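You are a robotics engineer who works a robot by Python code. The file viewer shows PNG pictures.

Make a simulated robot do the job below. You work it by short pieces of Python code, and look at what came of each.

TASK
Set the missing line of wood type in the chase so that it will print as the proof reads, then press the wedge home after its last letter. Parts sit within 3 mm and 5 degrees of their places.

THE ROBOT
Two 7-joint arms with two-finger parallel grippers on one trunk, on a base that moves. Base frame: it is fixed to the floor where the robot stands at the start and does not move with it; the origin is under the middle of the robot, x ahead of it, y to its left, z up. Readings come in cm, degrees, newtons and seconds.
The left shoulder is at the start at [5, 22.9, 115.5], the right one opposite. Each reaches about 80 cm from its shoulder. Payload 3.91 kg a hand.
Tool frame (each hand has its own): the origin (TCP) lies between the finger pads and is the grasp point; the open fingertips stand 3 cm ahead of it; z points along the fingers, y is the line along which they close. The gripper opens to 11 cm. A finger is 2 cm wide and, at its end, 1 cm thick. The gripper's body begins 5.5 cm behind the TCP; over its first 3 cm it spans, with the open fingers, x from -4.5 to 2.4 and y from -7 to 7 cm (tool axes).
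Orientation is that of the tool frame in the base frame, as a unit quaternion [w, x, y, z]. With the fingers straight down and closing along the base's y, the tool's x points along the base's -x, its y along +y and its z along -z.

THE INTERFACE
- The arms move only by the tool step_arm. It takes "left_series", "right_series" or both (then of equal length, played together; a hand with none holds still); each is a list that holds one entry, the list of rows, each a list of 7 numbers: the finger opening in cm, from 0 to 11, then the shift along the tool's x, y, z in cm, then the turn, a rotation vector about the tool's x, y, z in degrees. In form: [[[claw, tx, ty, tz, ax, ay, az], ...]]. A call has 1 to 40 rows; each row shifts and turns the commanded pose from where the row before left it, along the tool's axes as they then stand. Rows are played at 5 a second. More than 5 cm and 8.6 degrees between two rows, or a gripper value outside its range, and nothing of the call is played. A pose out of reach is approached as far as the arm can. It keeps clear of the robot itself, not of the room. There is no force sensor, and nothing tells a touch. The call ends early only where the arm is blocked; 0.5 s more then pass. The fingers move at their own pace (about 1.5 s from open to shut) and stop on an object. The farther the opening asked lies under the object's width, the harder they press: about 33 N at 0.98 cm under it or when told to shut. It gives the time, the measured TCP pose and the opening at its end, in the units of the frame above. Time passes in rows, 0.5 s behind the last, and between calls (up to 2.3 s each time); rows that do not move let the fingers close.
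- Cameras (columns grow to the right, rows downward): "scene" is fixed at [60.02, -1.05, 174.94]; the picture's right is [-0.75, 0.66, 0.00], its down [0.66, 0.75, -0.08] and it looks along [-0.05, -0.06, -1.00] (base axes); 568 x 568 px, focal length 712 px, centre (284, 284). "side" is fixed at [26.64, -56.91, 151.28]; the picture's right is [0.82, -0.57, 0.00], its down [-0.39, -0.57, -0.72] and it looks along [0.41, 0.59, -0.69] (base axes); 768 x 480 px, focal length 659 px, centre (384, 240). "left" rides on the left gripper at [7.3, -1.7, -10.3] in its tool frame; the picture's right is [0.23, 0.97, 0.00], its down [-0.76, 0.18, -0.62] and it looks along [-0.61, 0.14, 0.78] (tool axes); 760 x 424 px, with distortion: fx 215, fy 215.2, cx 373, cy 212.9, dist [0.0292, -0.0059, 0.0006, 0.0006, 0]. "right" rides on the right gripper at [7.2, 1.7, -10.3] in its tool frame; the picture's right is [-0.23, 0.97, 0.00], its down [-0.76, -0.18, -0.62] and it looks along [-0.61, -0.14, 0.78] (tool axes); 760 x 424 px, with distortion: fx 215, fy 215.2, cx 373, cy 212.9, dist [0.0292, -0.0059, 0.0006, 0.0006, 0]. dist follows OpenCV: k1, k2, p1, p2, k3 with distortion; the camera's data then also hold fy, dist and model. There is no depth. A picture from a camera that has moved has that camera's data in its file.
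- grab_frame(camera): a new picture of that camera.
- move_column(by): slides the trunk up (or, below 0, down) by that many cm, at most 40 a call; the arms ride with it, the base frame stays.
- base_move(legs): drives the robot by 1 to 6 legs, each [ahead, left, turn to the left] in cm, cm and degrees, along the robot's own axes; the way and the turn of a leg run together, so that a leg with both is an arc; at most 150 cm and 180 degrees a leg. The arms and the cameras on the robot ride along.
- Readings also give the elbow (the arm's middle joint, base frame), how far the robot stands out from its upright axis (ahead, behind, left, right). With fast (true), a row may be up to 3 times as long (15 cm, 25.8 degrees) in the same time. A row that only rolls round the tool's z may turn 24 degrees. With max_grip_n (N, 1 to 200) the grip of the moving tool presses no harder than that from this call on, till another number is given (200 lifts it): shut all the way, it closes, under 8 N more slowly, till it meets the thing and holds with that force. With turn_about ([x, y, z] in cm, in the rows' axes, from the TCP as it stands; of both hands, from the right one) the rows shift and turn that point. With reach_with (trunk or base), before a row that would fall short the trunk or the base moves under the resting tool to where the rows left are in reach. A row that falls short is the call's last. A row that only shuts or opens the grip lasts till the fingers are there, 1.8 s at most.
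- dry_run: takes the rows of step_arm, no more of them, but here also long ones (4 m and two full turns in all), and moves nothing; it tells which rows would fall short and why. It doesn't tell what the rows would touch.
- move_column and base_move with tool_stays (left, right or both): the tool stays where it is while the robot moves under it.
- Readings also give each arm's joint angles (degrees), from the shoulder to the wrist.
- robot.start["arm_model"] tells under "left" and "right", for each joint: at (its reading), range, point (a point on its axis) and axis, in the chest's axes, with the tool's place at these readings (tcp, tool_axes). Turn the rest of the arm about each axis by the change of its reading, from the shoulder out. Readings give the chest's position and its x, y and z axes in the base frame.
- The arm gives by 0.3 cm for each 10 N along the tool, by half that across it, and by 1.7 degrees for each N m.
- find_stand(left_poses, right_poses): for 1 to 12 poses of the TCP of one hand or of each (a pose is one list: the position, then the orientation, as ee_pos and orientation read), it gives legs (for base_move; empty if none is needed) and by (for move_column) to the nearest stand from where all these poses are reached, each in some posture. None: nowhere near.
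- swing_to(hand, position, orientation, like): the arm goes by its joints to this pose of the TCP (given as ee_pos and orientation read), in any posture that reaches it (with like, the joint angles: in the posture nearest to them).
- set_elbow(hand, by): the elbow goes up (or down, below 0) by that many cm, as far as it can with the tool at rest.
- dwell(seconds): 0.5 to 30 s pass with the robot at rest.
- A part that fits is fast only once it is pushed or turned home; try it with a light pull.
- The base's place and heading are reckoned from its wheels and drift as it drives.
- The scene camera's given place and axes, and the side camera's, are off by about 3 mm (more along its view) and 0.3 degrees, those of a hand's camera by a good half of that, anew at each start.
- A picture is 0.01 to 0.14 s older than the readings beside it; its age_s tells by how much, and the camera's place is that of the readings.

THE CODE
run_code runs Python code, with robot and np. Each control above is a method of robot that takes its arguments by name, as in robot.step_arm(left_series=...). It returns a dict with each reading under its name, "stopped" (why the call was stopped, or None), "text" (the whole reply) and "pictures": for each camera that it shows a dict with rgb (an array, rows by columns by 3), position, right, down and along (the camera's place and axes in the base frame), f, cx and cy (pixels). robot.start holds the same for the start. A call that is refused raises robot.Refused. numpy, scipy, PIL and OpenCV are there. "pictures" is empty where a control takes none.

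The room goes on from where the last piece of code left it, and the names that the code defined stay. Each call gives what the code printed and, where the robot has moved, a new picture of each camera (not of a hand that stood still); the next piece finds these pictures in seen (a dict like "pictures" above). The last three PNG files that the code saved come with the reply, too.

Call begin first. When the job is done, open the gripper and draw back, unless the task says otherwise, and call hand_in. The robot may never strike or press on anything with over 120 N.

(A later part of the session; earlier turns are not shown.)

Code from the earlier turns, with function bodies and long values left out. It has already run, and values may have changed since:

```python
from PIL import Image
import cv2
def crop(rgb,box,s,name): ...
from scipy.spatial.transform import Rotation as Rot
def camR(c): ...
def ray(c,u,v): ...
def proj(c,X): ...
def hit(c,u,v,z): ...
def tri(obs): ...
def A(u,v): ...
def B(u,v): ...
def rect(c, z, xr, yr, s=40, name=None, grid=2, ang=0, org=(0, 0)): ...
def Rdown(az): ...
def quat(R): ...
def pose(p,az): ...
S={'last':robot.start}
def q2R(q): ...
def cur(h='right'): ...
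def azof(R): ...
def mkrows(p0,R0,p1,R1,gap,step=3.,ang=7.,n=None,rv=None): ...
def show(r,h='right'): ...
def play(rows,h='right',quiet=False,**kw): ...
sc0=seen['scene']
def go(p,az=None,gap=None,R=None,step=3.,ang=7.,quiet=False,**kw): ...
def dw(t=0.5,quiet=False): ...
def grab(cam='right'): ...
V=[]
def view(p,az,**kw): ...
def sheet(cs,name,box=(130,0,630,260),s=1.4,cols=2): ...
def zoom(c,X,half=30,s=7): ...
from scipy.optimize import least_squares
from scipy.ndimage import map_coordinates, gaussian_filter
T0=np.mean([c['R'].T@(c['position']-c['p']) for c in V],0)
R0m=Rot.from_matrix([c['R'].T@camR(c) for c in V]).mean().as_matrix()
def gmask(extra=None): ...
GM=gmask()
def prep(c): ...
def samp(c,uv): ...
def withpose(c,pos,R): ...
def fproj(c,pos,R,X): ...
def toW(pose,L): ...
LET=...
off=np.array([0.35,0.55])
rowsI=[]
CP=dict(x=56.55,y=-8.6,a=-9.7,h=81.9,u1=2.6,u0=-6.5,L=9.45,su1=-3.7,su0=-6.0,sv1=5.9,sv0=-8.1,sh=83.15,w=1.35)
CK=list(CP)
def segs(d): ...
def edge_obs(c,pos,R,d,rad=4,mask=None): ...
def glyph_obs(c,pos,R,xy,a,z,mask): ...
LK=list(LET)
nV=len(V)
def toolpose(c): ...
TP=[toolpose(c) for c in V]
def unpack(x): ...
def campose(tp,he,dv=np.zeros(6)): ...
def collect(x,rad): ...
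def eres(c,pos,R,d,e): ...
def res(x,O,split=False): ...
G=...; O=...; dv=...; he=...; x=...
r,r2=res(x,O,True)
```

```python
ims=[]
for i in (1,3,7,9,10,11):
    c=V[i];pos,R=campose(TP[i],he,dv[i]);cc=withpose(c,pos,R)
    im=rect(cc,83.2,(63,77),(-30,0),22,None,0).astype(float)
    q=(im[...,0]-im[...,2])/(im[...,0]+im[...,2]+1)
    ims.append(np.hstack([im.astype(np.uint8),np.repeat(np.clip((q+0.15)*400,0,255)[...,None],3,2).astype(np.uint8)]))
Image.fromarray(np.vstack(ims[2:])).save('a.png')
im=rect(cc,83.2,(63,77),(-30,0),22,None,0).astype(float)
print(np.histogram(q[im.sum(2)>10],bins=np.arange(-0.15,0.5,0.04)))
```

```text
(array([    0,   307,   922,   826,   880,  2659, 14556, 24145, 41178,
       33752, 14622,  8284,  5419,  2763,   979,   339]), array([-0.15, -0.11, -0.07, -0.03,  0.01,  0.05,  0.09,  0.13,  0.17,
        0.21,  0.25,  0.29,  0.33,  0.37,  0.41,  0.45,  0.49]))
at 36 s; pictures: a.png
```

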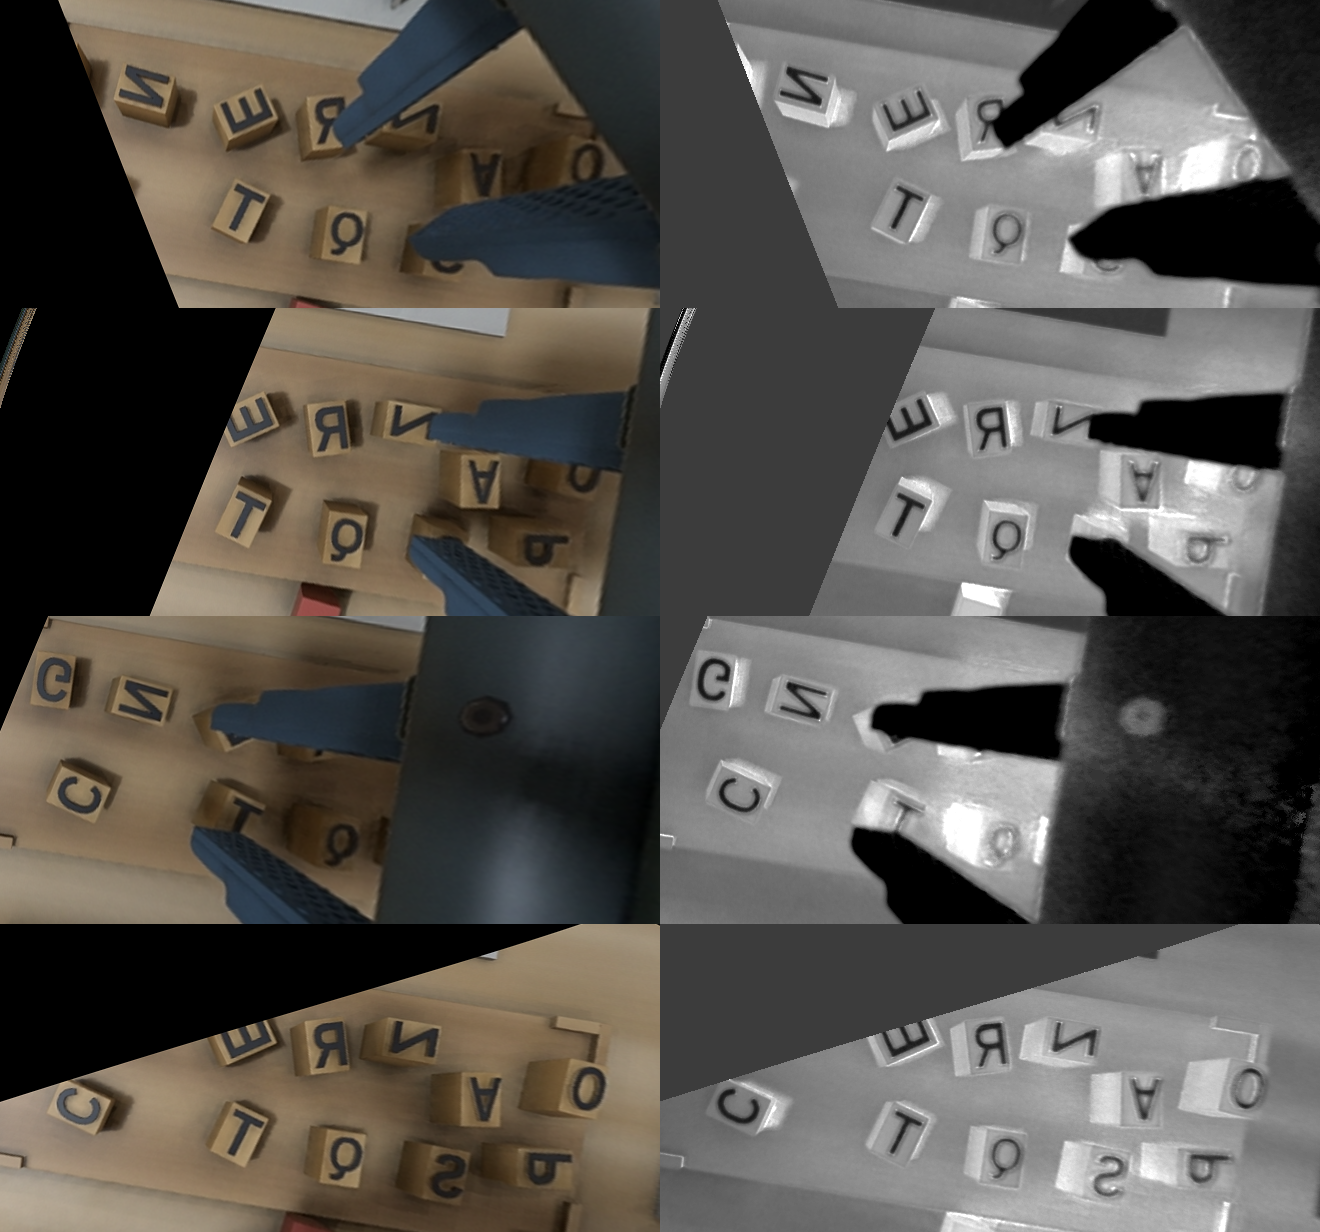

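```python
BEST=dict(G=10,N=10,C=10,E=7,R=9,Z=8,A=8,O=11,T=9,Q=8,S=8,P=8)
TS=30
def lum(im): return (im[...,0]*0.5+im[...,1]*0.5).astype(np.float32)
G0=np.array([[LET[k][0]+.38,LET[k][1]+.42] for k in LK])
x[len(CK)+6:len(CK)+30]=G0.ravel(); x[CK.index('su1')]=-3.7
x[len(CK)+31:]=0
d,he,G,gz,dv=unpack(x)
TM={}
for j,k in enumerate(LK):
    i=BEST[k];pos,R=campose(TP[i],he,dv[i])
    TM[k]=lum(rect(withpose(V[i],pos,R),gz,(-1.1,1.1),(-0.8,0.8),TS,None,0,LET[k][2],G[j]))
def glyph_obs(c,pos,R,xy,a,z,mask,k=None,maxtan=1.0,ret=False,sr=0.5):
    cc=withpose(c,pos,R)
    cor=toW((xy[0],xy[1],a),np.array([[1.2,.9,z],[1.2,-.9,z],[-1.2,.9,z],[-1.2,-.9,z],[0,0,z]]))
    if (((cor-pos)@R)[:,2]<1).any(): return None
    uv=fproj(c,pos,R,cor);H,W_=c['rgb'].shape[:2]
    if (uv<2).any() or (uv[:,0]>W_-3).any() or (uv[:,1]>H-3).any(): return None
    if mask is not None and mask[uv[:,1].astype(int),uv[:,0].astype(int)].any(): return None
    dd=np.array([xy[0],xy[1],z])-pos
    if np.hypot(dd[0],dd[1])>-dd[2]*maxtan: return None
    im=lum(rect(cc,z,(-1.1-sr,1.1+sr+1e-6),(-.8-sr,.8+sr+1e-6),TS,None,0,a,xy))
    m=cv2.matchTemplate(im,TM[k],cv2.TM_CCOEFF_NORMED)
    r_,c_=np.unravel_index(m.argmax(),m.shape)
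    if m.max()<0.7 or r_ in(0,m.shape[0]-1) or c_ in (0,m.shape[1]-1): return None
    pk=lambda a,b,c:0.5*(a-c)/(a-2*b+c)
    rr=r_+pk(*m[r_-1:r_+2,c_]);qq=c_+pk(*m[r_,c_-1:c_+2])
    L=np.array([sr-rr/TS,sr-qq/TS,z]);Xw=toW((xy[0],xy[1],a),L)
    if ret: return Xw,m.max()
    return fproj(c,pos,R,Xw)
def collect(x,rad):
    d,he,G,gz,dv=unpack(x);O=[]
    for i,c in enumerate(V):
        pos,R=campose(TP[i],he,dv[i])
        e=edge_obs(c,pos,R,d,rad,GM)
        e=e[e[:,0]!=6]
        g=[(j,glyph_obs(c,pos,R,G[j],LET[k][2],gz,GM,k)) for j,k in enumerate(LK)]
        g=[(j,u) for j,u in g if u is not None]
        O.append((e,np.array([j for j,u in g],int),np.array([u for j,u in g]).reshape(-1,2)))
    return O
_res=res
def res2(x,O): return np.r_[_res(x,O),x[CK.index('su1')]+3.7]
for rad in (4,3,2.5):
    O=collect(x,rad)
    sol=least_squares(res2,x,args=(O,),loss='soft_l1',max_nfev=15);x=sol.x
    d,he,G,gz,dv=unpack(x)
    print({k:round(float(v),2) for k,v in d.items()},he,gz)
r,r2=res(x,O,True)
for i in range(nV): print(i,len(r[i]),'%.2f'%(0.6*np.std(r[i]) if len(r[i]) else 0),len(r2[i])//2,'%.2f'%(0.35*np.std(r2[i]) if len(r2[i]) else 0),dv[i])
print(dict(zip(LK,G.round(2).tolist())))
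import subprocess;print(subprocess.run('fc-list | head -20; find / -name "*.ttf" 2>/dev/null | head',shell=True,capture_output=True,text=True).stdout) if False else None
```

```text
{'x': 56.67, 'y': -8.65, 'a': -9.57, 'h': 81.87, 'u1': 2.6, 'u0': -6.66, 'L': 9.47, 'su1': -3.61, 'su0': -5.86, 'sv1': 5.97, 'sv0': -7.79, 'sh': 83.31, 'w': 1.35} [-0.15  0.16 -0.02  0.27  0.07  0.02] 83.02801094552066
{'x': 56.67, 'y': -8.67, 'a': -9.56, 'h': 81.89, 'u1': 2.6, 'u0': -6.65, 'L': 9.47, 'su1': -3.48, 'su0': -5.86, 'sv1': 5.96, 'sv0': -7.79, 'sh': 83.33, 'w': 1.35} [-0.14  0.17 -0.02  0.2   0.1   0.04] 83.04033100033354
{'x': 56.67, 'y': -8.67, 'a': -9.56, 'h': 81.89, 'u1': 2.6, 'u0': -6.65, 'L': 9.47, 'su1': -3.69, 'su0': -5.87, 'sv1': 5.96, 'sv0': -7.83, 'sh': 83.3, 'w': 1.35} [-0.16  0.18 -0.02  0.26  0.07  0.01] 83.02702696174562
0 83 0.13 8 0.08 [ 0.04  0.06  0.01 -0.   -0.1  -0.02]
1 69 0.24 5 0.07 [-0.08  0.02  0.06 -0.05  0.01  0.02]
2 71 0.40 3 0.41 [ 0.01 -0.01 -0.    0.01  0.06  0.03]
3 33 0.50 3 0.21 [ 0.01 -0.02  0.02 -0.01  0.03 -0.01]
4 94 0.22 1 0.10 [ 0.   -0.04  0.   -0.01  0.54 -0.03]
5 61 0.27 1 0.13 [-0.12 -0.09 -0.04 -0.05  0.12 -0.02]
6 53 0.18 0 0.00 [ 0.07  0.09 -0.32 -0.02 -0.05 -0.01]
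7 15 0.19 4 0.14 [-0.05 -0.    0.05  0.01  0.05 -0.12]
8 16 1.00 3 0.19 [ 0.09  0.01 -0.    0.   -0.21 -0.12]
9 45 0.55 3 0.37 [-0.02  0.04 -0.06 -0.22 -0.22  0.22]
10 44 0.96 4 0.46 [ 0.01 -0.16 -0.03  1.03 -0.2   0.08]
11 26 0.34 7 0.19 [ 0.12 -0.03  0.09  0.05  0.21  0.05]
12 30 0.40 0 0.00 [-0.3   0.07  0.    0.    0.06 -0.01]
{'G': [74.06, -2.63], 'N': [73.1, -6.81], 'E': [72.05, -11.28], 'R': [71.62, -15.11], 'Z': [71.9, -18.91], 'A': [69.18, -22.1], 'O': [-145.49, 1380.16], 'C': [68.9, -3.78], 'T': [67.47, -10.97], 'Q': [66.5, -15.71], 'S': [65.73, -20.47], 'P': [66.0, -25.11]}
at 36 s; pictures: none, as the robot has not moved
```

```python
def toL(pose,X):
    x,y,a=pose; ca,sa=np.cos(np.radians(a)),np.sin(np.radians(a)); X=np.asarray(X,float)
    dx=X[...,0]-x;dy=X[...,1]-y
    return np.stack([ca*dx+sa*dy,-sa*dx+ca*dy,X[...,2]],-1)
def filt(e,pos,d):
    l=toL((d['x'],d['y'],d['a']),pos); k=(d['sh']-d['h'])/(l[2]-d['sh'])
    keep=np.ones(len(e),bool)
    if (l[0]-d['su0'])*k>0.45: keep&=~np.isin(e[:,0],(1,7))
    if (l[1]-d['sv0'])*k>1.2: keep&=~np.isin(e[:,0],(3,9))
    return e[keep]
def collect(x,rad):
    d,he,G,gz,dv=unpack(x);O=[]
    for i,c in enumerate(V):
        pos,R=campose(TP[i],he,dv[i])
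        e=filt(edge_obs(c,pos,R,d,rad,GM),pos,d)
        g=[(j,glyph_obs(c,pos,R,G[j],LET[k][2],gz,GM,k,1.3)) for j,k in enumerate(LK)]
        g=[(j,u) for j,u in g if u is not None]
        O.append((e,np.array([j for j,u in g],int),np.array([u for j,u in g]).reshape(-1,2)))
    return O
def res2(x,O): return np.r_[_res(x,O),x[CK.index('su1')]+3.7,(x[len(CK)+6:len(CK)+30]-G0.ravel())/1.0]
x[len(CK)+6:len(CK)+30]=G0.ravel();x[len(CK)+31:]=0
for rad in (4,3,2.5):
    O=collect(x,rad)
    sol=least_squares(res2,x,args=(O,),loss='soft_l1',max_nfev=25);x=sol.x
    d,he,G,gz,dv=unpack(x)
    print({k:round(float(v),2) for k,v in d.items()},he,gz)
r,r2=res(x,O,True)
for i in range(nV): print(i,len(r[i]),'%.2f'%(0.6*np.std(r[i]) if len(r[i]) else 0),len(r2[i])//2,'%.2f'%(0.35*np.std(r2[i]) if len(r2[i]) else 0),dv[i],np.bincount(O[i][0][:,0].astype(int),minlength=10))
print(dict(zip(LK,G.round(2).tolist())))
def vc(i): return withpose(V[i],*campose(TP[i],he,dv[i]))
ims=[rect(vc(i),d['h'],(-7.5,4),(-11,11),36,None,1,d['a'],(d['x'],d['y'])) for i in (1,2,3,4,5,6,7,12)]
Image.fromarray(np.vstack([np.hstack(ims[i:i+2]) for i in (0,2,4,6)])).save('a.png')
```

```text
{'x': 56.68, 'y': -8.62, 'a': -9.66, 'h': 81.75, 'u1': 2.6, 'u0': -6.7, 'L': 9.53, 'su1': -2.91, 'su0': -5.98, 'sv1': 6.02, 'sv0': -7.94, 'sh': 83.02, 'w': 1.35} [-0.01  0.25 -0.    0.01 -0.12 -0.02] 83.02469260474837
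{'x': 56.68, 'y': -8.62, 'a': -9.64, 'h': 81.75, 'u1': 2.6, 'u0': -6.71, 'L': 9.54, 'su1': -3.7, 'su0': -6.01, 'sv1': 6.03, 'sv0': -8.01, 'sh': 82.92, 'w': 1.35} [-0.01  0.27 -0.01  0.03 -0.15 -0.04] 83.01512192820907
{'x': 56.68, 'y': -8.62, 'a': -9.64, 'h': 81.75, 'u1': 2.6, 'u0': -6.71, 'L': 9.53, 'su1': -3.7, 'su0': -6.01, 'sv1': 6.03, 'sv0': -8.0, 'sh': 82.93, 'w': 1.35} [-0.01  0.27 -0.01  0.03 -0.15 -0.04] 83.01616397229685
0 85 0.13 9 0.05 [ 0.06  0.08  0.    0.01 -0.14 -0.04] [24 26  6  3  6  1  0 18  0  1]
1 24 0.14 7 0.06 [-0.08  0.01  0.05  0.01  0.02 -0.03] [18  0  1  1  0  0  0  0  4  0]
2 22 0.19 5 0.12 [-0.   -0.03 -0.03  0.    0.1   0.03] [18  0  0  0  0  4  0  0  0  0]
3 11 0.12 5 0.11 [ 0.01 -0.02 -0.   -0.03  0.01  0.  ] [11  0  0  0  0  0  0  0  0  0]
4 95 0.07 3 0.12 [-0.05 -0.01  0.    0.02  0.02 -0.01] [21 29  0  6  6  0  0 27  2  4]
5 62 0.11 1 0.11 [-0.07 -0.02 -0.03 -0.03  0.04 -0.04] [26  6  0  6  6  6  0  8  0  4]
6 54 0.19 1 0.89 [ 0.1   0.09 -0.29  0.02 -0.06 -0.09] [38  0  0  5  6  5  0  0  0  0]
7 15 0.15 4 0.14 [-0.   -0.    0.03  0.02 -0.02 -0.01] [0 0 0 6 0 5 0 0 0 4]
8 7 0.15 3 0.16 [ 0.09 -0.01  0.02 -0.   -0.01  0.09] [0 0 0 4 0 0 0 0 0 3]
9 12 0.12 3 0.05 [-0.03  0.01  0.03  0.01  0.04  0.06] [0 0 0 6 0 3 0 0 0 3]
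10 10 0.16 4 0.10 [-0.01 -0.06 -0.   -0.01  0.    0.02] [0 0 6 0 4 0 0 0 0 0]
11 15 0.09 8 0.08 [ 0.01 -0.    0.02 -0.01 -0.01  0.03] [0 0 6 0 5 0 0 0 4 0]
12 22 0.09 0 0.00 [ 0.    0.01 -0.03  0.   -0.   -0.  ] [0 0 6 5 6 0 0 0 1 4]
{'G': [74.05, -2.54], 'N': [73.08, -6.72], 'E': [72.03, -11.2], 'R': [71.6, -15.03], 'Z': [71.89, -18.82], 'A': [69.17, -22.02], 'O': [69.51, -26.88], 'C': [68.9, -3.67], 'T': [67.47, -10.87], 'Q': [66.49, -15.63], 'S': [65.72, -20.38], 'P': [65.98, -24.99]}
at 36 s; pictures: a.png
```

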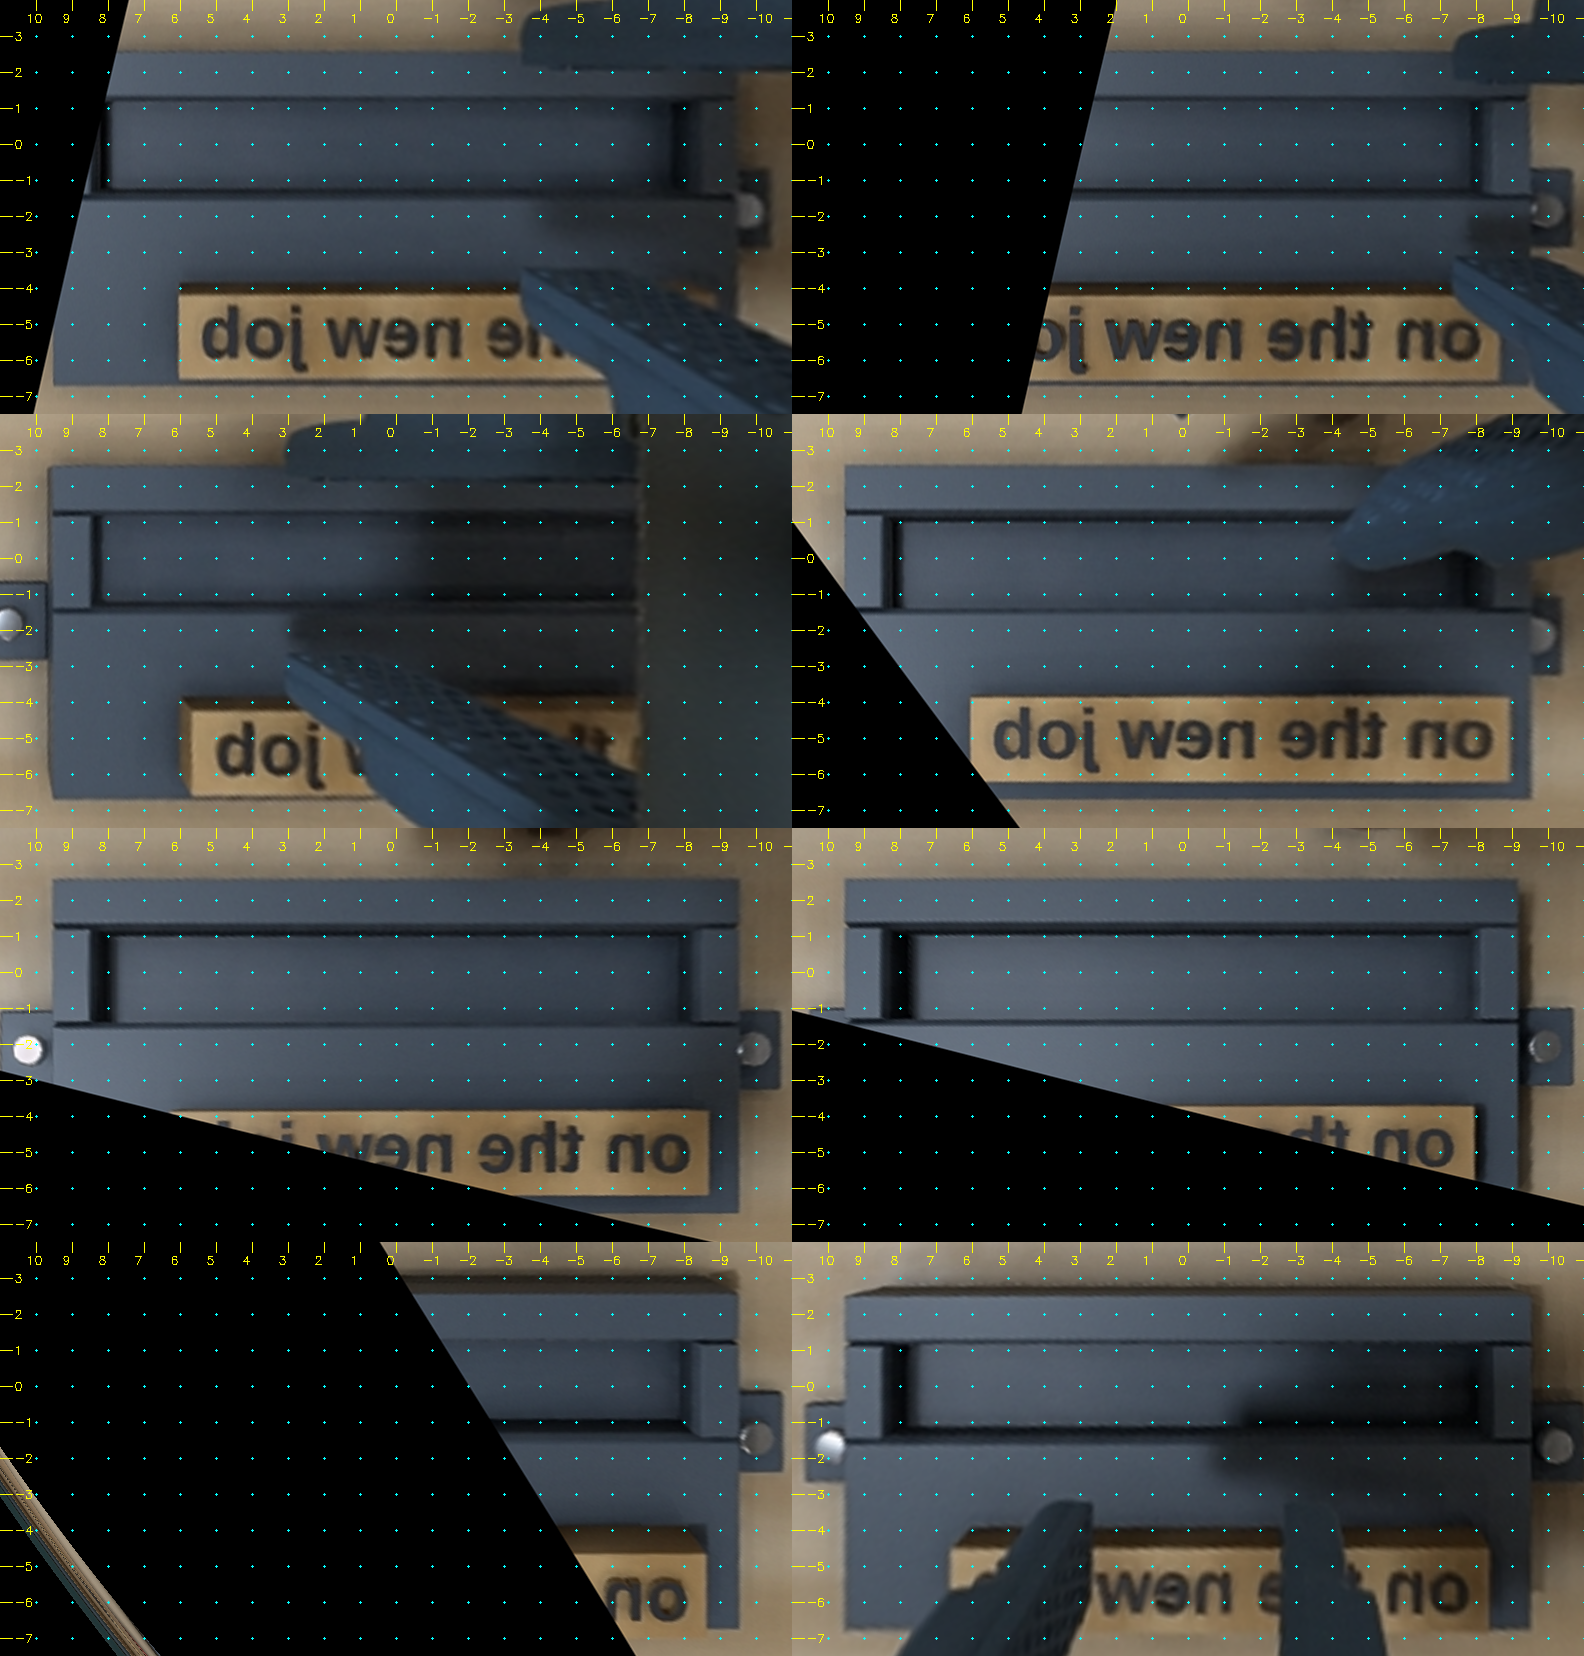

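```python
x[len(CK)+31+36:len(CK)+31+42]=0
for rad in (2.5,2):
    O=collect(x,rad)
    e=O[6][0];O[6]=(e[~np.isin(e[:,0],(3,5,9))],)+O[6][1:]
    sol=least_squares(res2,x,args=(O,),loss='soft_l1',max_nfev=25);x=sol.x
    d,he,G,gz,dv=unpack(x)
print({k:round(float(v),2) for k,v in d.items()},he,gz);print(dv)
print(dict(zip(LK,G.round(2).tolist())))
cp=(d['x'],d['y'],d['a'])
ims=[]
for i in (1,2,3,5,6,12):
    a=rect(vc(i),d['h'],(-2,2),(6,10),100,None,0.5,d['a'],(d['x'],d['y']));b=rect(vc(i),d['h'],(-2,2),(-10,-6),100,None,0.5,d['a'],(d['x'],d['y']))
    ims.append(np.clip(np.hstack([a,b]).astype(float)*1.8,0,255).astype(np.uint8))
Image.fromarray(np.vstack([np.hstack(ims[i:i+2]) for i in (0,2,4)])).save('a.png')
ims=[rect(vc(BEST[k]),gz,(-1.8,1.8),(-1.5,1.5),110,None,0.5,LET[k][2],G[LK.index(k)]) for k in 'CONGRATS']
Image.fromarray(np.vstack([np.hstack(ims[:4]),np.hstack(ims[4:])])).save('b.png')
```

```text
{'x': 56.67, 'y': -8.58, 'a': -9.63, 'h': 81.77, 'u1': 2.6, 'u0': -6.69, 'L': 9.5, 'su1': -3.7, 'su0': -5.98, 'sv1': 6.0, 'sv0': -7.98, 'sh': 82.96, 'w': 1.35} [-0.01  0.22  0.01  0.11 -0.13 -0.01] 83.00214044978105
[[ 0.06  0.06 -0.01  0.01 -0.15 -0.02]
 [-0.07  0.01  0.04 -0.    0.02 -0.02]
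 [ 0.01 -0.03 -0.05  0.    0.1   0.02]
 [ 0.02 -0.03  0.   -0.02  0.02  0.01]
 [-0.02  0.01 -0.    0.03  0.02 -0.01]
 [-0.05  0.02 -0.04  0.    0.02 -0.05]
 [ 0.01 -0.04  0.01 -0.01 -0.02 -0.02]
 [ 0.01  0.02  0.02  0.04 -0.04 -0.03]
 [ 0.08  0.    0.02  0.   -0.02  0.02]
 [-0.04  0.01  0.03  0.01  0.03  0.04]
 [-0.   -0.07 -0.   -0.02  0.    0.02]
 [-0.01 -0.01  0.01  0.    0.01  0.02]
 [ 0.    0.03 -0.03  0.02 -0.01 -0.  ]]
{'G': [74.03, -2.53], 'N': [73.07, -6.7], 'E': [72.01, -11.17], 'R': [71.58, -15.0], 'Z': [71.86, -18.79], 'A': [69.15, -21.99], 'O': [69.49, -26.85], 'C': [68.89, -3.66], 'T': [67.45, -10.84], 'Q': [66.47, -15.6], 'S': [65.69, -20.34], 'P': [65.96, -24.94]}
at 36 s; pictures: a.png, b.png
```

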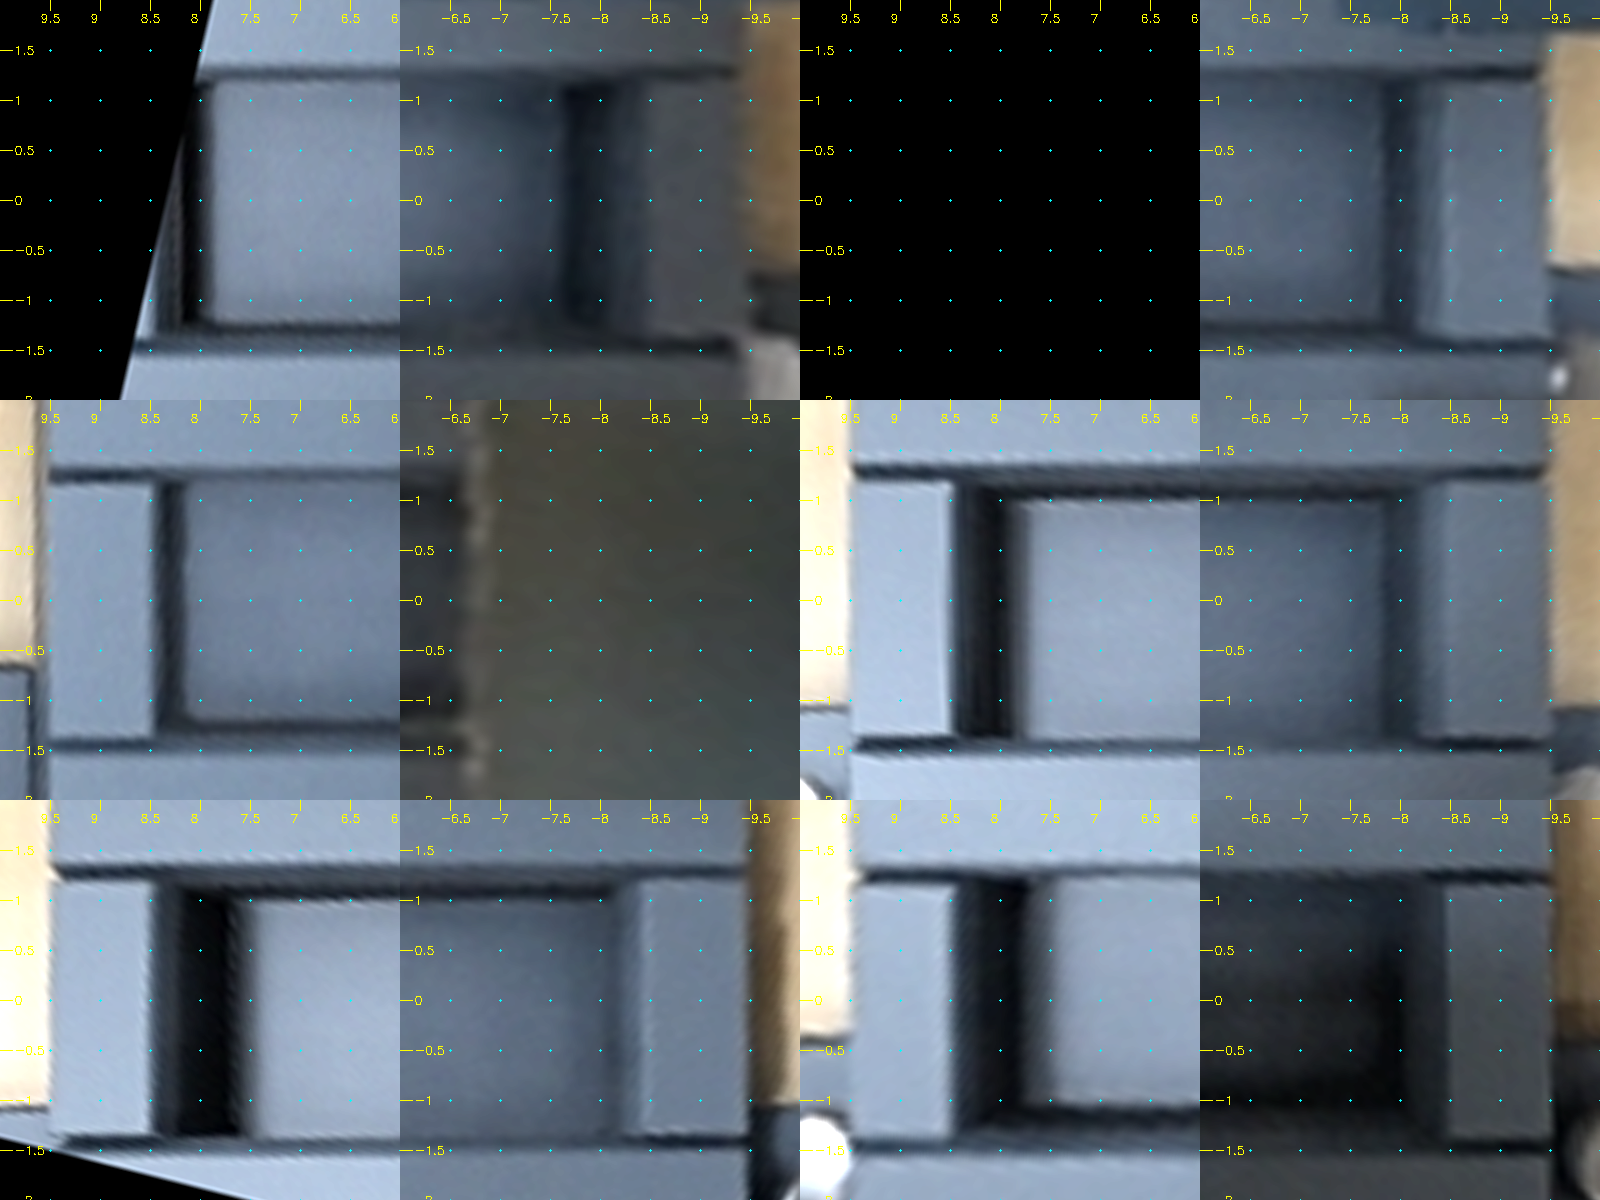

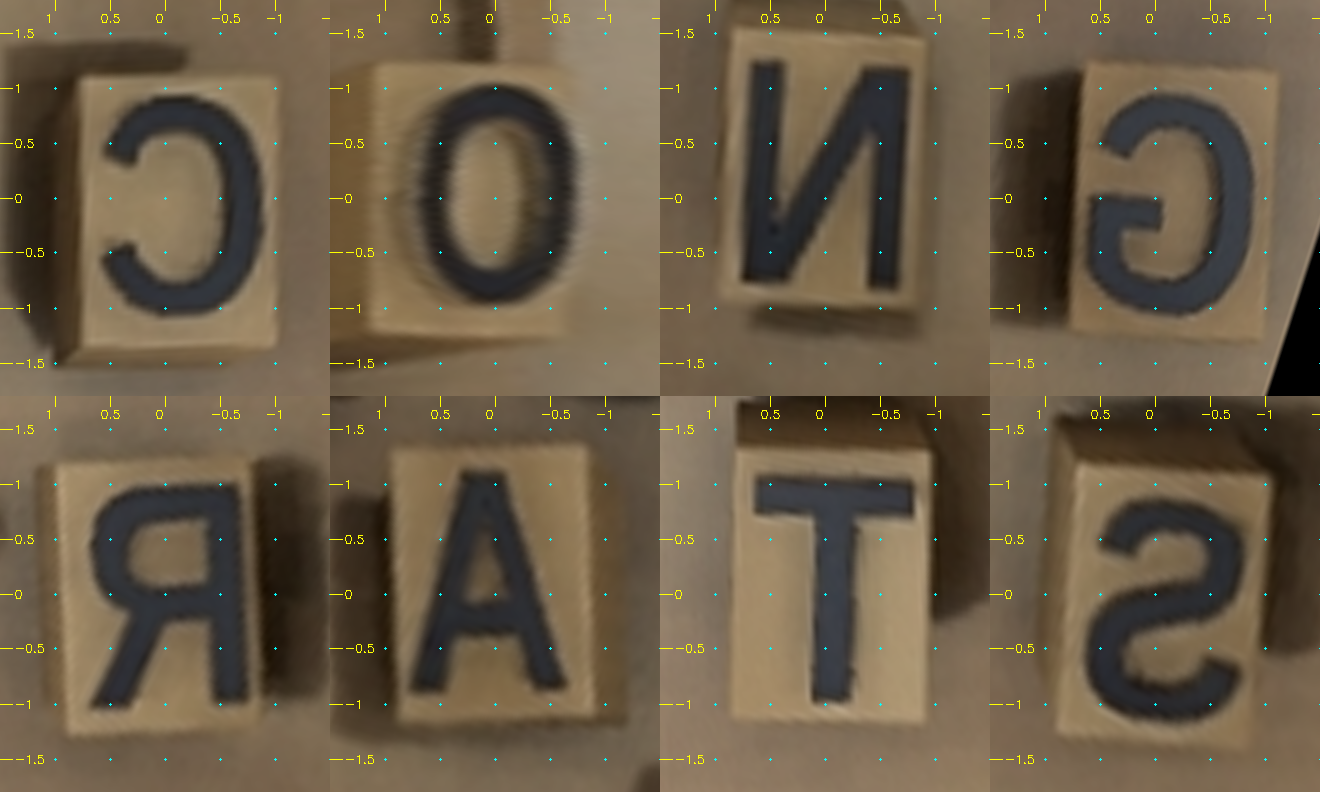

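```python
OFF=dict(C=(-.11,-.13,0),O=(0.0,0.05,-.7),N=(.27,0,-2.3),G=(-.02,-.17,-3.3),R=(-.02,.06,2.3),A=(.1,.03,1.6),T=(.08,-.06,-1),S=(-.1,-.085,-4.5))
B_={}
for j,k in enumerate(LK):
    o=OFF.get(k,(0,0,0)); p=toW((G[j][0],G[j][1],LET[k][2]),np.array([o[0],o[1],0])); B_[k]=[p[0],p[1],LET[k][2]+o[2]]
BL=B_
print({k:np.round(v,2).tolist() for k,v in BL.items()})
Tc=T0+he[:3];Rc=R0m@Rot.from_rotvec(he[3:],degrees=True).as_matrix()
def tproj(c,X): return fproj(c,Tc,Rc,np.asarray(X,float))
def overlay(c,lines,box,s,name=None,gain=1.0):
    im=np.array(Image.fromarray(c['rgb']).crop(box).resize(((box[2]-box[0])*s,(box[3]-box[1])*s),Image.BICUBIC))
    im=np.ascontiguousarray(np.clip(im*float(gain),0,255).astype(np.uint8))
    for uv,col in lines:
        q=((np.asarray(uv)+0.5-np.array(box[:2]))*s-0.5)
        cv2.polylines(im,[np.round(q*16).astype(np.int32)],False,col,1,cv2.LINE_AA,4)
    if name: Image.fromarray(im).save(name)
    return im
def boxlines(x0,x1,y0,y1,z0,z1):
    L=[]
    for z in (z0,z1): L.append([(x0,y0,z),(x1,y0,z),(x1,y1,z),(x0,y1,z),(x0,y0,z)])
    for a in (x0,x1):
        for b in (y0,y1): L.append([(a,b,z0),(a,b,z1)])
    return [np.array(l,float) for l in L]
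c=V[8];g=1.8
ls=[(tproj(c,l),(255,255,0)) for l in boxlines(-1,1,g,g+1,2,3)+boxlines(-1,1,-g-1,-g,2,3)]
a=overlay(V[12],ls,(290,140,460,260),8,'a.png',1.5)
cc=vc(11)
im=rect(sc0,83.25,(62,78),(-31,0),50,None,0,0,(-0.38,-0.5))
def topx(p): return np.stack([(0-p[...,1])*50,(78-p[...,0])*50],-1)
def rectpts(u0,u1,v0,v1): return np.array([(u0,v0,0),(u1,v0,0),(u1,v1,0),(u0,v1,0)],float)
for k,b in BL.items():
    cv2.polylines(im,[topx(toW(b,rectpts(-1.225,1.225,-.89,.89))).astype(np.int32)],True,(0,255,0),1)
    if k in OFF:
        for sgn in(1,-1): cv2.polylines(im,[topx(toW(b,rectpts(sgn*1.65,sgn*2.65,-.8,1.2))).astype(np.int32)],True,(255,0,0),1)
Image.fromarray(im).save('b.png')
```

```text
{'G': [74.06, -2.36, 171.7], 'N': [73.13, -6.44, 74.7], 'E': [72.01, -11.17, 115.0], 'R': [71.55, -14.94, 6.3], 'Z': [71.86, -18.79, 84.0], 'A': [69.05, -22.01, 178.6], 'O': [69.5, -26.8, -12.7], 'C': [68.82, -3.51, -115.0], 'T': [67.49, -10.93, -26.0], 'Q': [66.47, -15.6, -4.0], 'S': [65.58, -20.41, -11.5], 'P': [65.96, -24.94, 90.0]}
at 36 s; pictures: a.png, b.png
```

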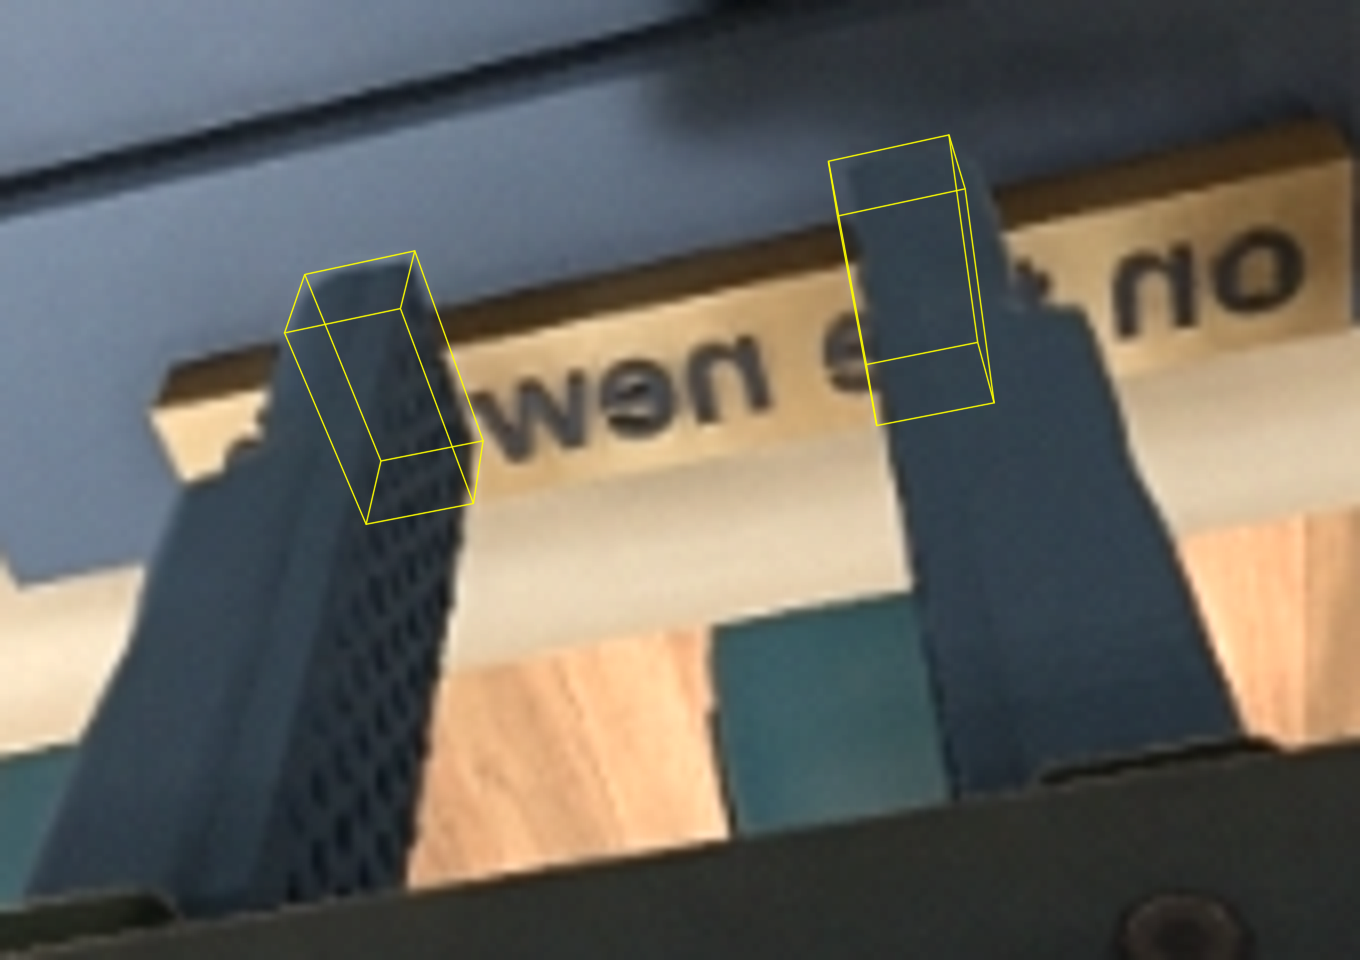

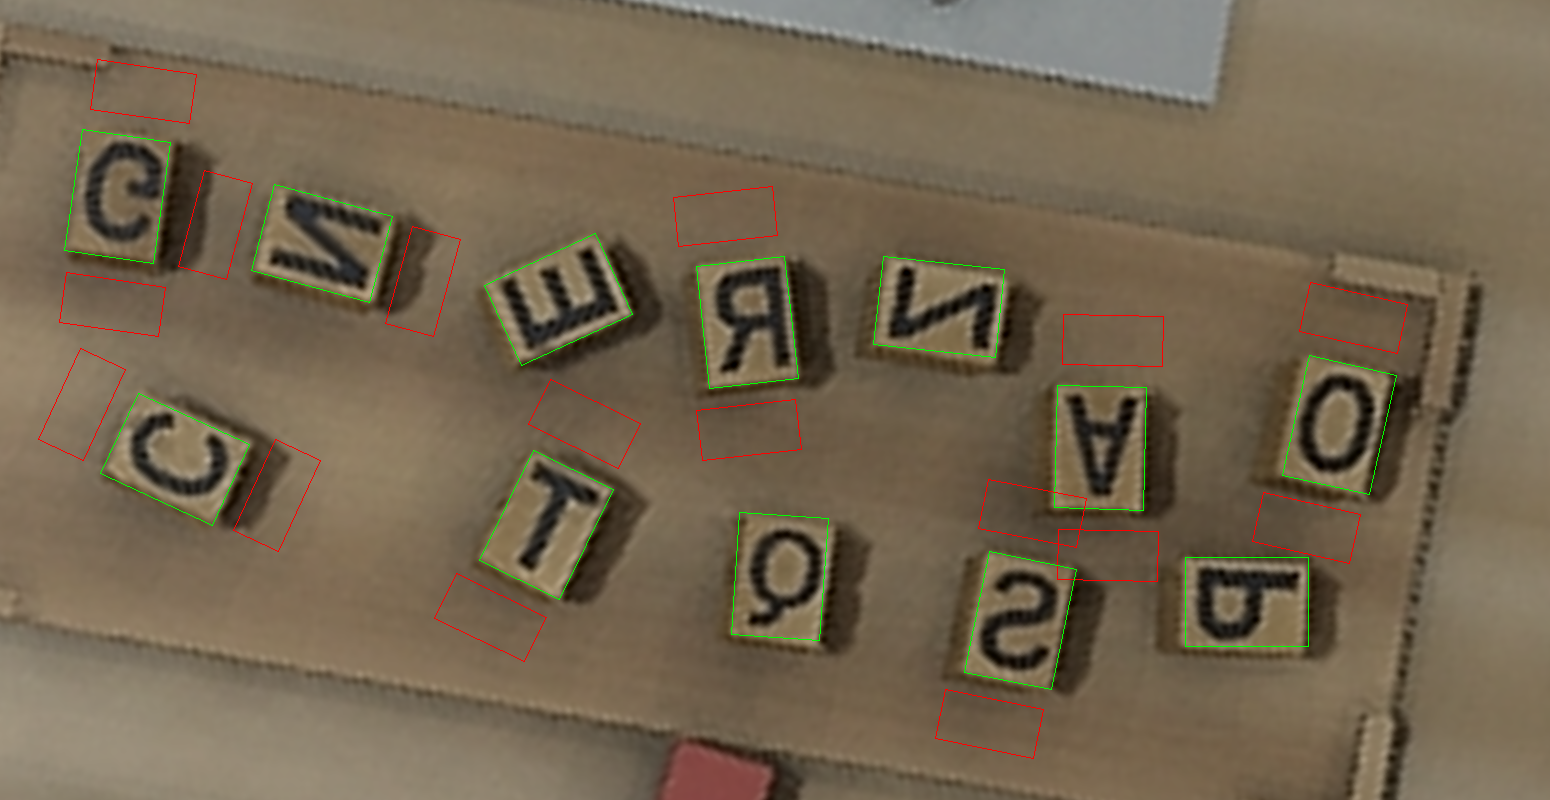

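```python
p_,R_=TP[12]; R_=Rot.from_rotvec(dv[12][3:],degrees=True).as_matrix()@R_
S['cmd']=(p_+dv[12][:3],R_)
CH=(d['x'],d['y'],d['a']); DD=dict(d); GZ=float(gz); GL={k:G[j].copy() for j,k in enumerate(LK)}
LOG=[]
def mv(p,az=None,gap=None,step=2.5,ang=7.,n=None,hold=0,quiet=True,R=None,**kw):
    p0,R0=S['cmd']
    if gap is None: gap=S['gap']
    S['gap']=gap
    if R is None: R=R0 if az is None else Rdown(az)
    rows=mkrows(p0,R0,np.array(p,float),R,gap,step,ang,n)+[[float(gap),0,0,0,0,0,0]]*hold
    r=play(rows,quiet=True,**kw); S['cmd']=(np.array(p,float),R)
    pm,Rm=cur()
    if not quiet or r['stopped']: print('mv',np.round(p,2),'err',pm-p,Rot.from_matrix(Rm@R.T).as_rotvec(degrees=True),'gap',r['right_finger_gap'],'j7',r['right_joint angles'][6],'elb',r['right_elbow'])
    if r['stopped']: raise RuntimeError(r['stopped'])
    return r
def grip(gap,**kw):
    S['gap']=gap
    r=play([[float(gap),0,0,0,0,0,0]],quiet=True,**kw); print('gap',r['right_finger_gap']); return r
def fmask(gap,piece=False):
    m=np.zeros((424,760),np.uint8)
    cv2.fillPoly(m,[np.array([(95,424),(160,325),(200,268),(540,216),(596,275),(720,424)])],1)
    g=gap/2
    for s in (1,-1):
        pts=[(a,s*b,z) for a in(-1.15,1.15) for b,z in((g-.15,3.15),(g+1.3,3.15),(g+2.1,1.2),(g-.15,-5),(g+2.4,-5))]
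        cv2.fillConvexPoly(m,cv2.convexHull(tproj(V[0],pts).astype(np.int32)),1)
    if piece:
        pts=[(a,b,z) for a in(-1.4,1.1) for b in(-1.4,1.4) for z in(1.8,4.8)]
        cv2.fillConvexPoly(m,cv2.convexHull(tproj(V[0],pts).astype(np.int32)),1)
    return cv2.dilate(m,np.ones((5,5),np.uint8))
INTRAY=set(LK)
def look(piece=False,wait=0.5,pr=True,vis=True):
    if wait: dw(wait,True)
    c=grab(); tp=toolpose(c); p0,R0=S['cmd']
    # prior: readings and command together
    pr_=((2*tp[0]+p0)/3,Rot.from_matrix([tp[1],tp[1],R0]).mean().as_matrix())
    m=fmask(c['gap'],piece); v=np.zeros(6); ne=ng=0; rms=0
    if vis:
      for rad in (2.5,1.75):
        pos,R=campose(pr_,he,v)
        e=filt(edge_obs(c,pos,R,DD,rad,m),pos,DD); e=e[~np.isin(e[:,0],(3,5,9,6))]
        g=[(k,glyph_obs(c,pos,R,GL[k],LET[k][2],GZ,m,k,1.1,sr=0.4)) for k in INTRAY if k not in 'OP']
        g=[(k,u) for k,u in g if u is not None]
        X=np.array([[*GL[k],GZ] for k,u in g]).reshape(-1,3);U=np.array([u for k,u in g]).reshape(-1,2)
        def f(v):
            pos,R=campose(pr_,he,v)
            return np.r_[eres(c,pos,R,DD,e)/0.6,(fproj(c,pos,R,X)-U).ravel()/0.25,v/np.array([.06,.06,.06,.1,.1,.1])]
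        v=least_squares(f,v,loss='soft_l1').x; ne=len(e);ng=len(g);rms=np.sqrt(np.mean(f(v)[:-6]**2)) if ne+ng else 0
    pos,R=campose(pr_,he,v)
    c2=withpose(c,pos,R); c2['tp']=pr_[0]+v[:3]; c2['tR']=Rot.from_rotvec(v[3:],degrees=True).as_matrix()@pr_[1]
    c2['err']=c2['tp']-p0; c2['rerr']=Rot.from_matrix(c2['tR']@R0.T).as_rotvec(degrees=True); c2['mask']=m
    if pr: print('look tcp',c2['tp'],'vs cmd',c2['err'],c2['rerr'],'| readings vs cmd',tp[0]-p0,'| n',ne,ng,'rms %.2f'%rms,'gap',c['gap'])
    LOG.append(c2); return c2
def blocklines(b,z0=80.6,z1=83.0,hu=1.225,hv=.89): return [toW(b,l) for l in boxlines(-hu,hu,-hv,hv,z0,z1)]
def fingerlines(c,dz=0,gap=None):
    g=(gap or c['gap'])/2; out=[]
    for s in(1,-1):
        l=np.array([(-1,s*g,3+dz),(1,s*g,3+dz),(1,s*(g+1.1),3+dz),(-1,s*(g+1.1),3+dz),(-1,s*g,3+dz)])
        out.append(c['tp']+l@c['tR'].T)
    return out
def pickview(c,keys,name='a.png',box=(300,115,450,235),s=8):
    ls=[(proj(c,l),(0,255,0)) for k in keys for l in blocklines(BL[k])[1:]]
    ls+=[(proj(c,l),(255,0,0)) for l in fingerlines(c,c['tp'][2]-3-83.0)]
    return overlay(c,ls,box,s,name,1.4)
def gp(b,z,dv_=0.2,du=0): return toW(b,np.array([du,dv_,z]))
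mv((62,-6,90),-20,3.3)
mv(gp(BL['C'],86.5),BL['C'][2]+90,quiet=False)
c=look();pickview(c,'C')
```

```text
mv [69.   -3.59 86.5 ] err [ 0.03 -0.19 -0.14] [0.16 0.2  0.18] gap 3.31 j7 91.3 elb [56.19, -28.35, 117.09]
look tcp [69.13 -3.62 86.49] vs cmd [ 0.13 -0.03 -0.01] [0.09 0.03 0.01] | readings vs cmd [ 0.05 -0.17 -0.1 ] | n 0 5 rms 1.08 gap 3.31
at 39 s; pictures: scene, right, side, a.png
```

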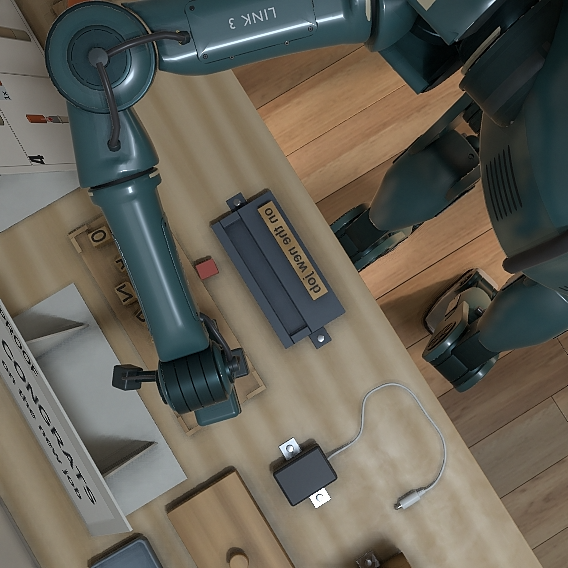

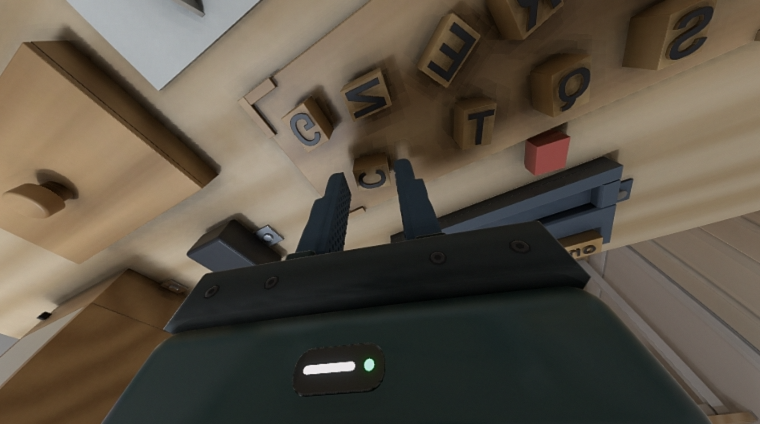

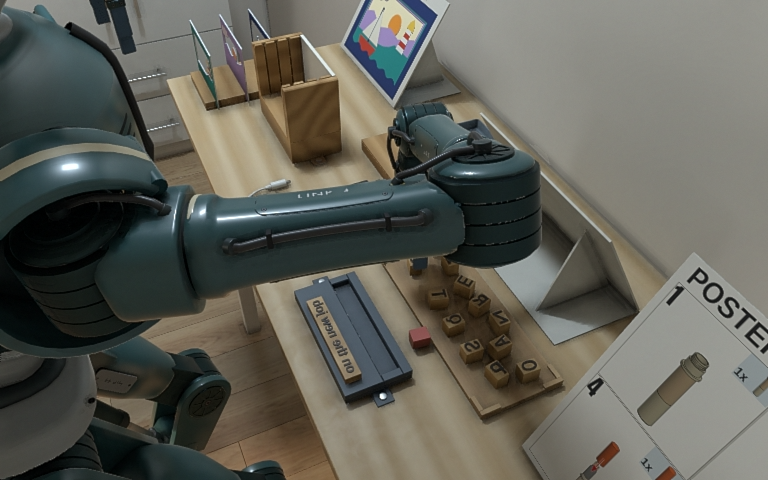

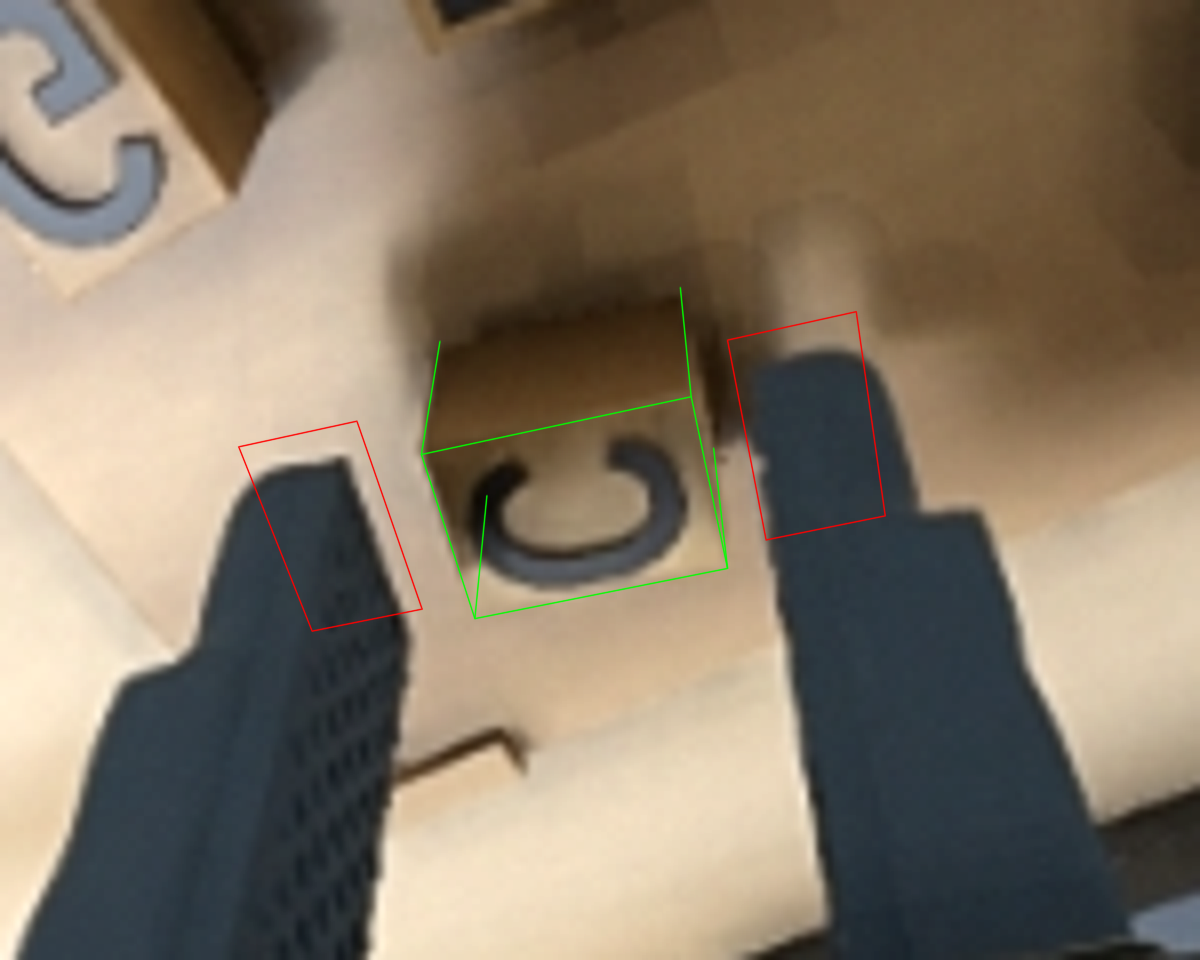

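```python
ZP=85.05
p=gp(BL['C'],ZP)-np.array([0.1,-0.03,0])
mv(p,step=0.7,hold=1,quiet=False)
grip(0,max_grip_n=15)
c0=look(piece=True)
INTRAY.discard('C')
mv(p+[0,0,3.2],step=1.2)
c1=look(piece=True)
def held(c,off=(-0.2,0,0),ztop=2.05,H=2.3,hu=1.225,hv=.89,col=(0,255,0)):
    return [(tproj(c,l+np.array(off)),col) for l in boxlines(-hv,hv,-hu,hu,ztop,ztop+H)]
Image.fromarray(np.hstack([overlay(c0,[],(330,135,420,215),9,None,1.6),overlay(c1,held(c1),(330,135,420,215),9,None,1.6)])).save('a.png')
```

```text
mv [68.9  -3.56 85.05] err [ 0.08 -0.16 -0.08] [0.14 0.09 0.04] gap 3.31 j7 91.6 elb [56.01, -28.25, 116.22]
gap 2.44
look tcp [69.09 -3.63 84.96] vs cmd [ 0.19 -0.07 -0.09] [ 0.08  0.04 -0.02] | readings vs cmd [ 0.06 -0.08 -0.02] | n 0 5 rms 0.96 gap 2.43
look tcp [68.99 -3.59 88.21] vs cmd [ 0.1  -0.03 -0.04] [ 0.04  0.03 -0.01] | readings vs cmd [ 0.02 -0.01 -0.05] | n 0 5 rms 0.71 gap 2.43
at 43 s; pictures: scene, right, side, a.png
```

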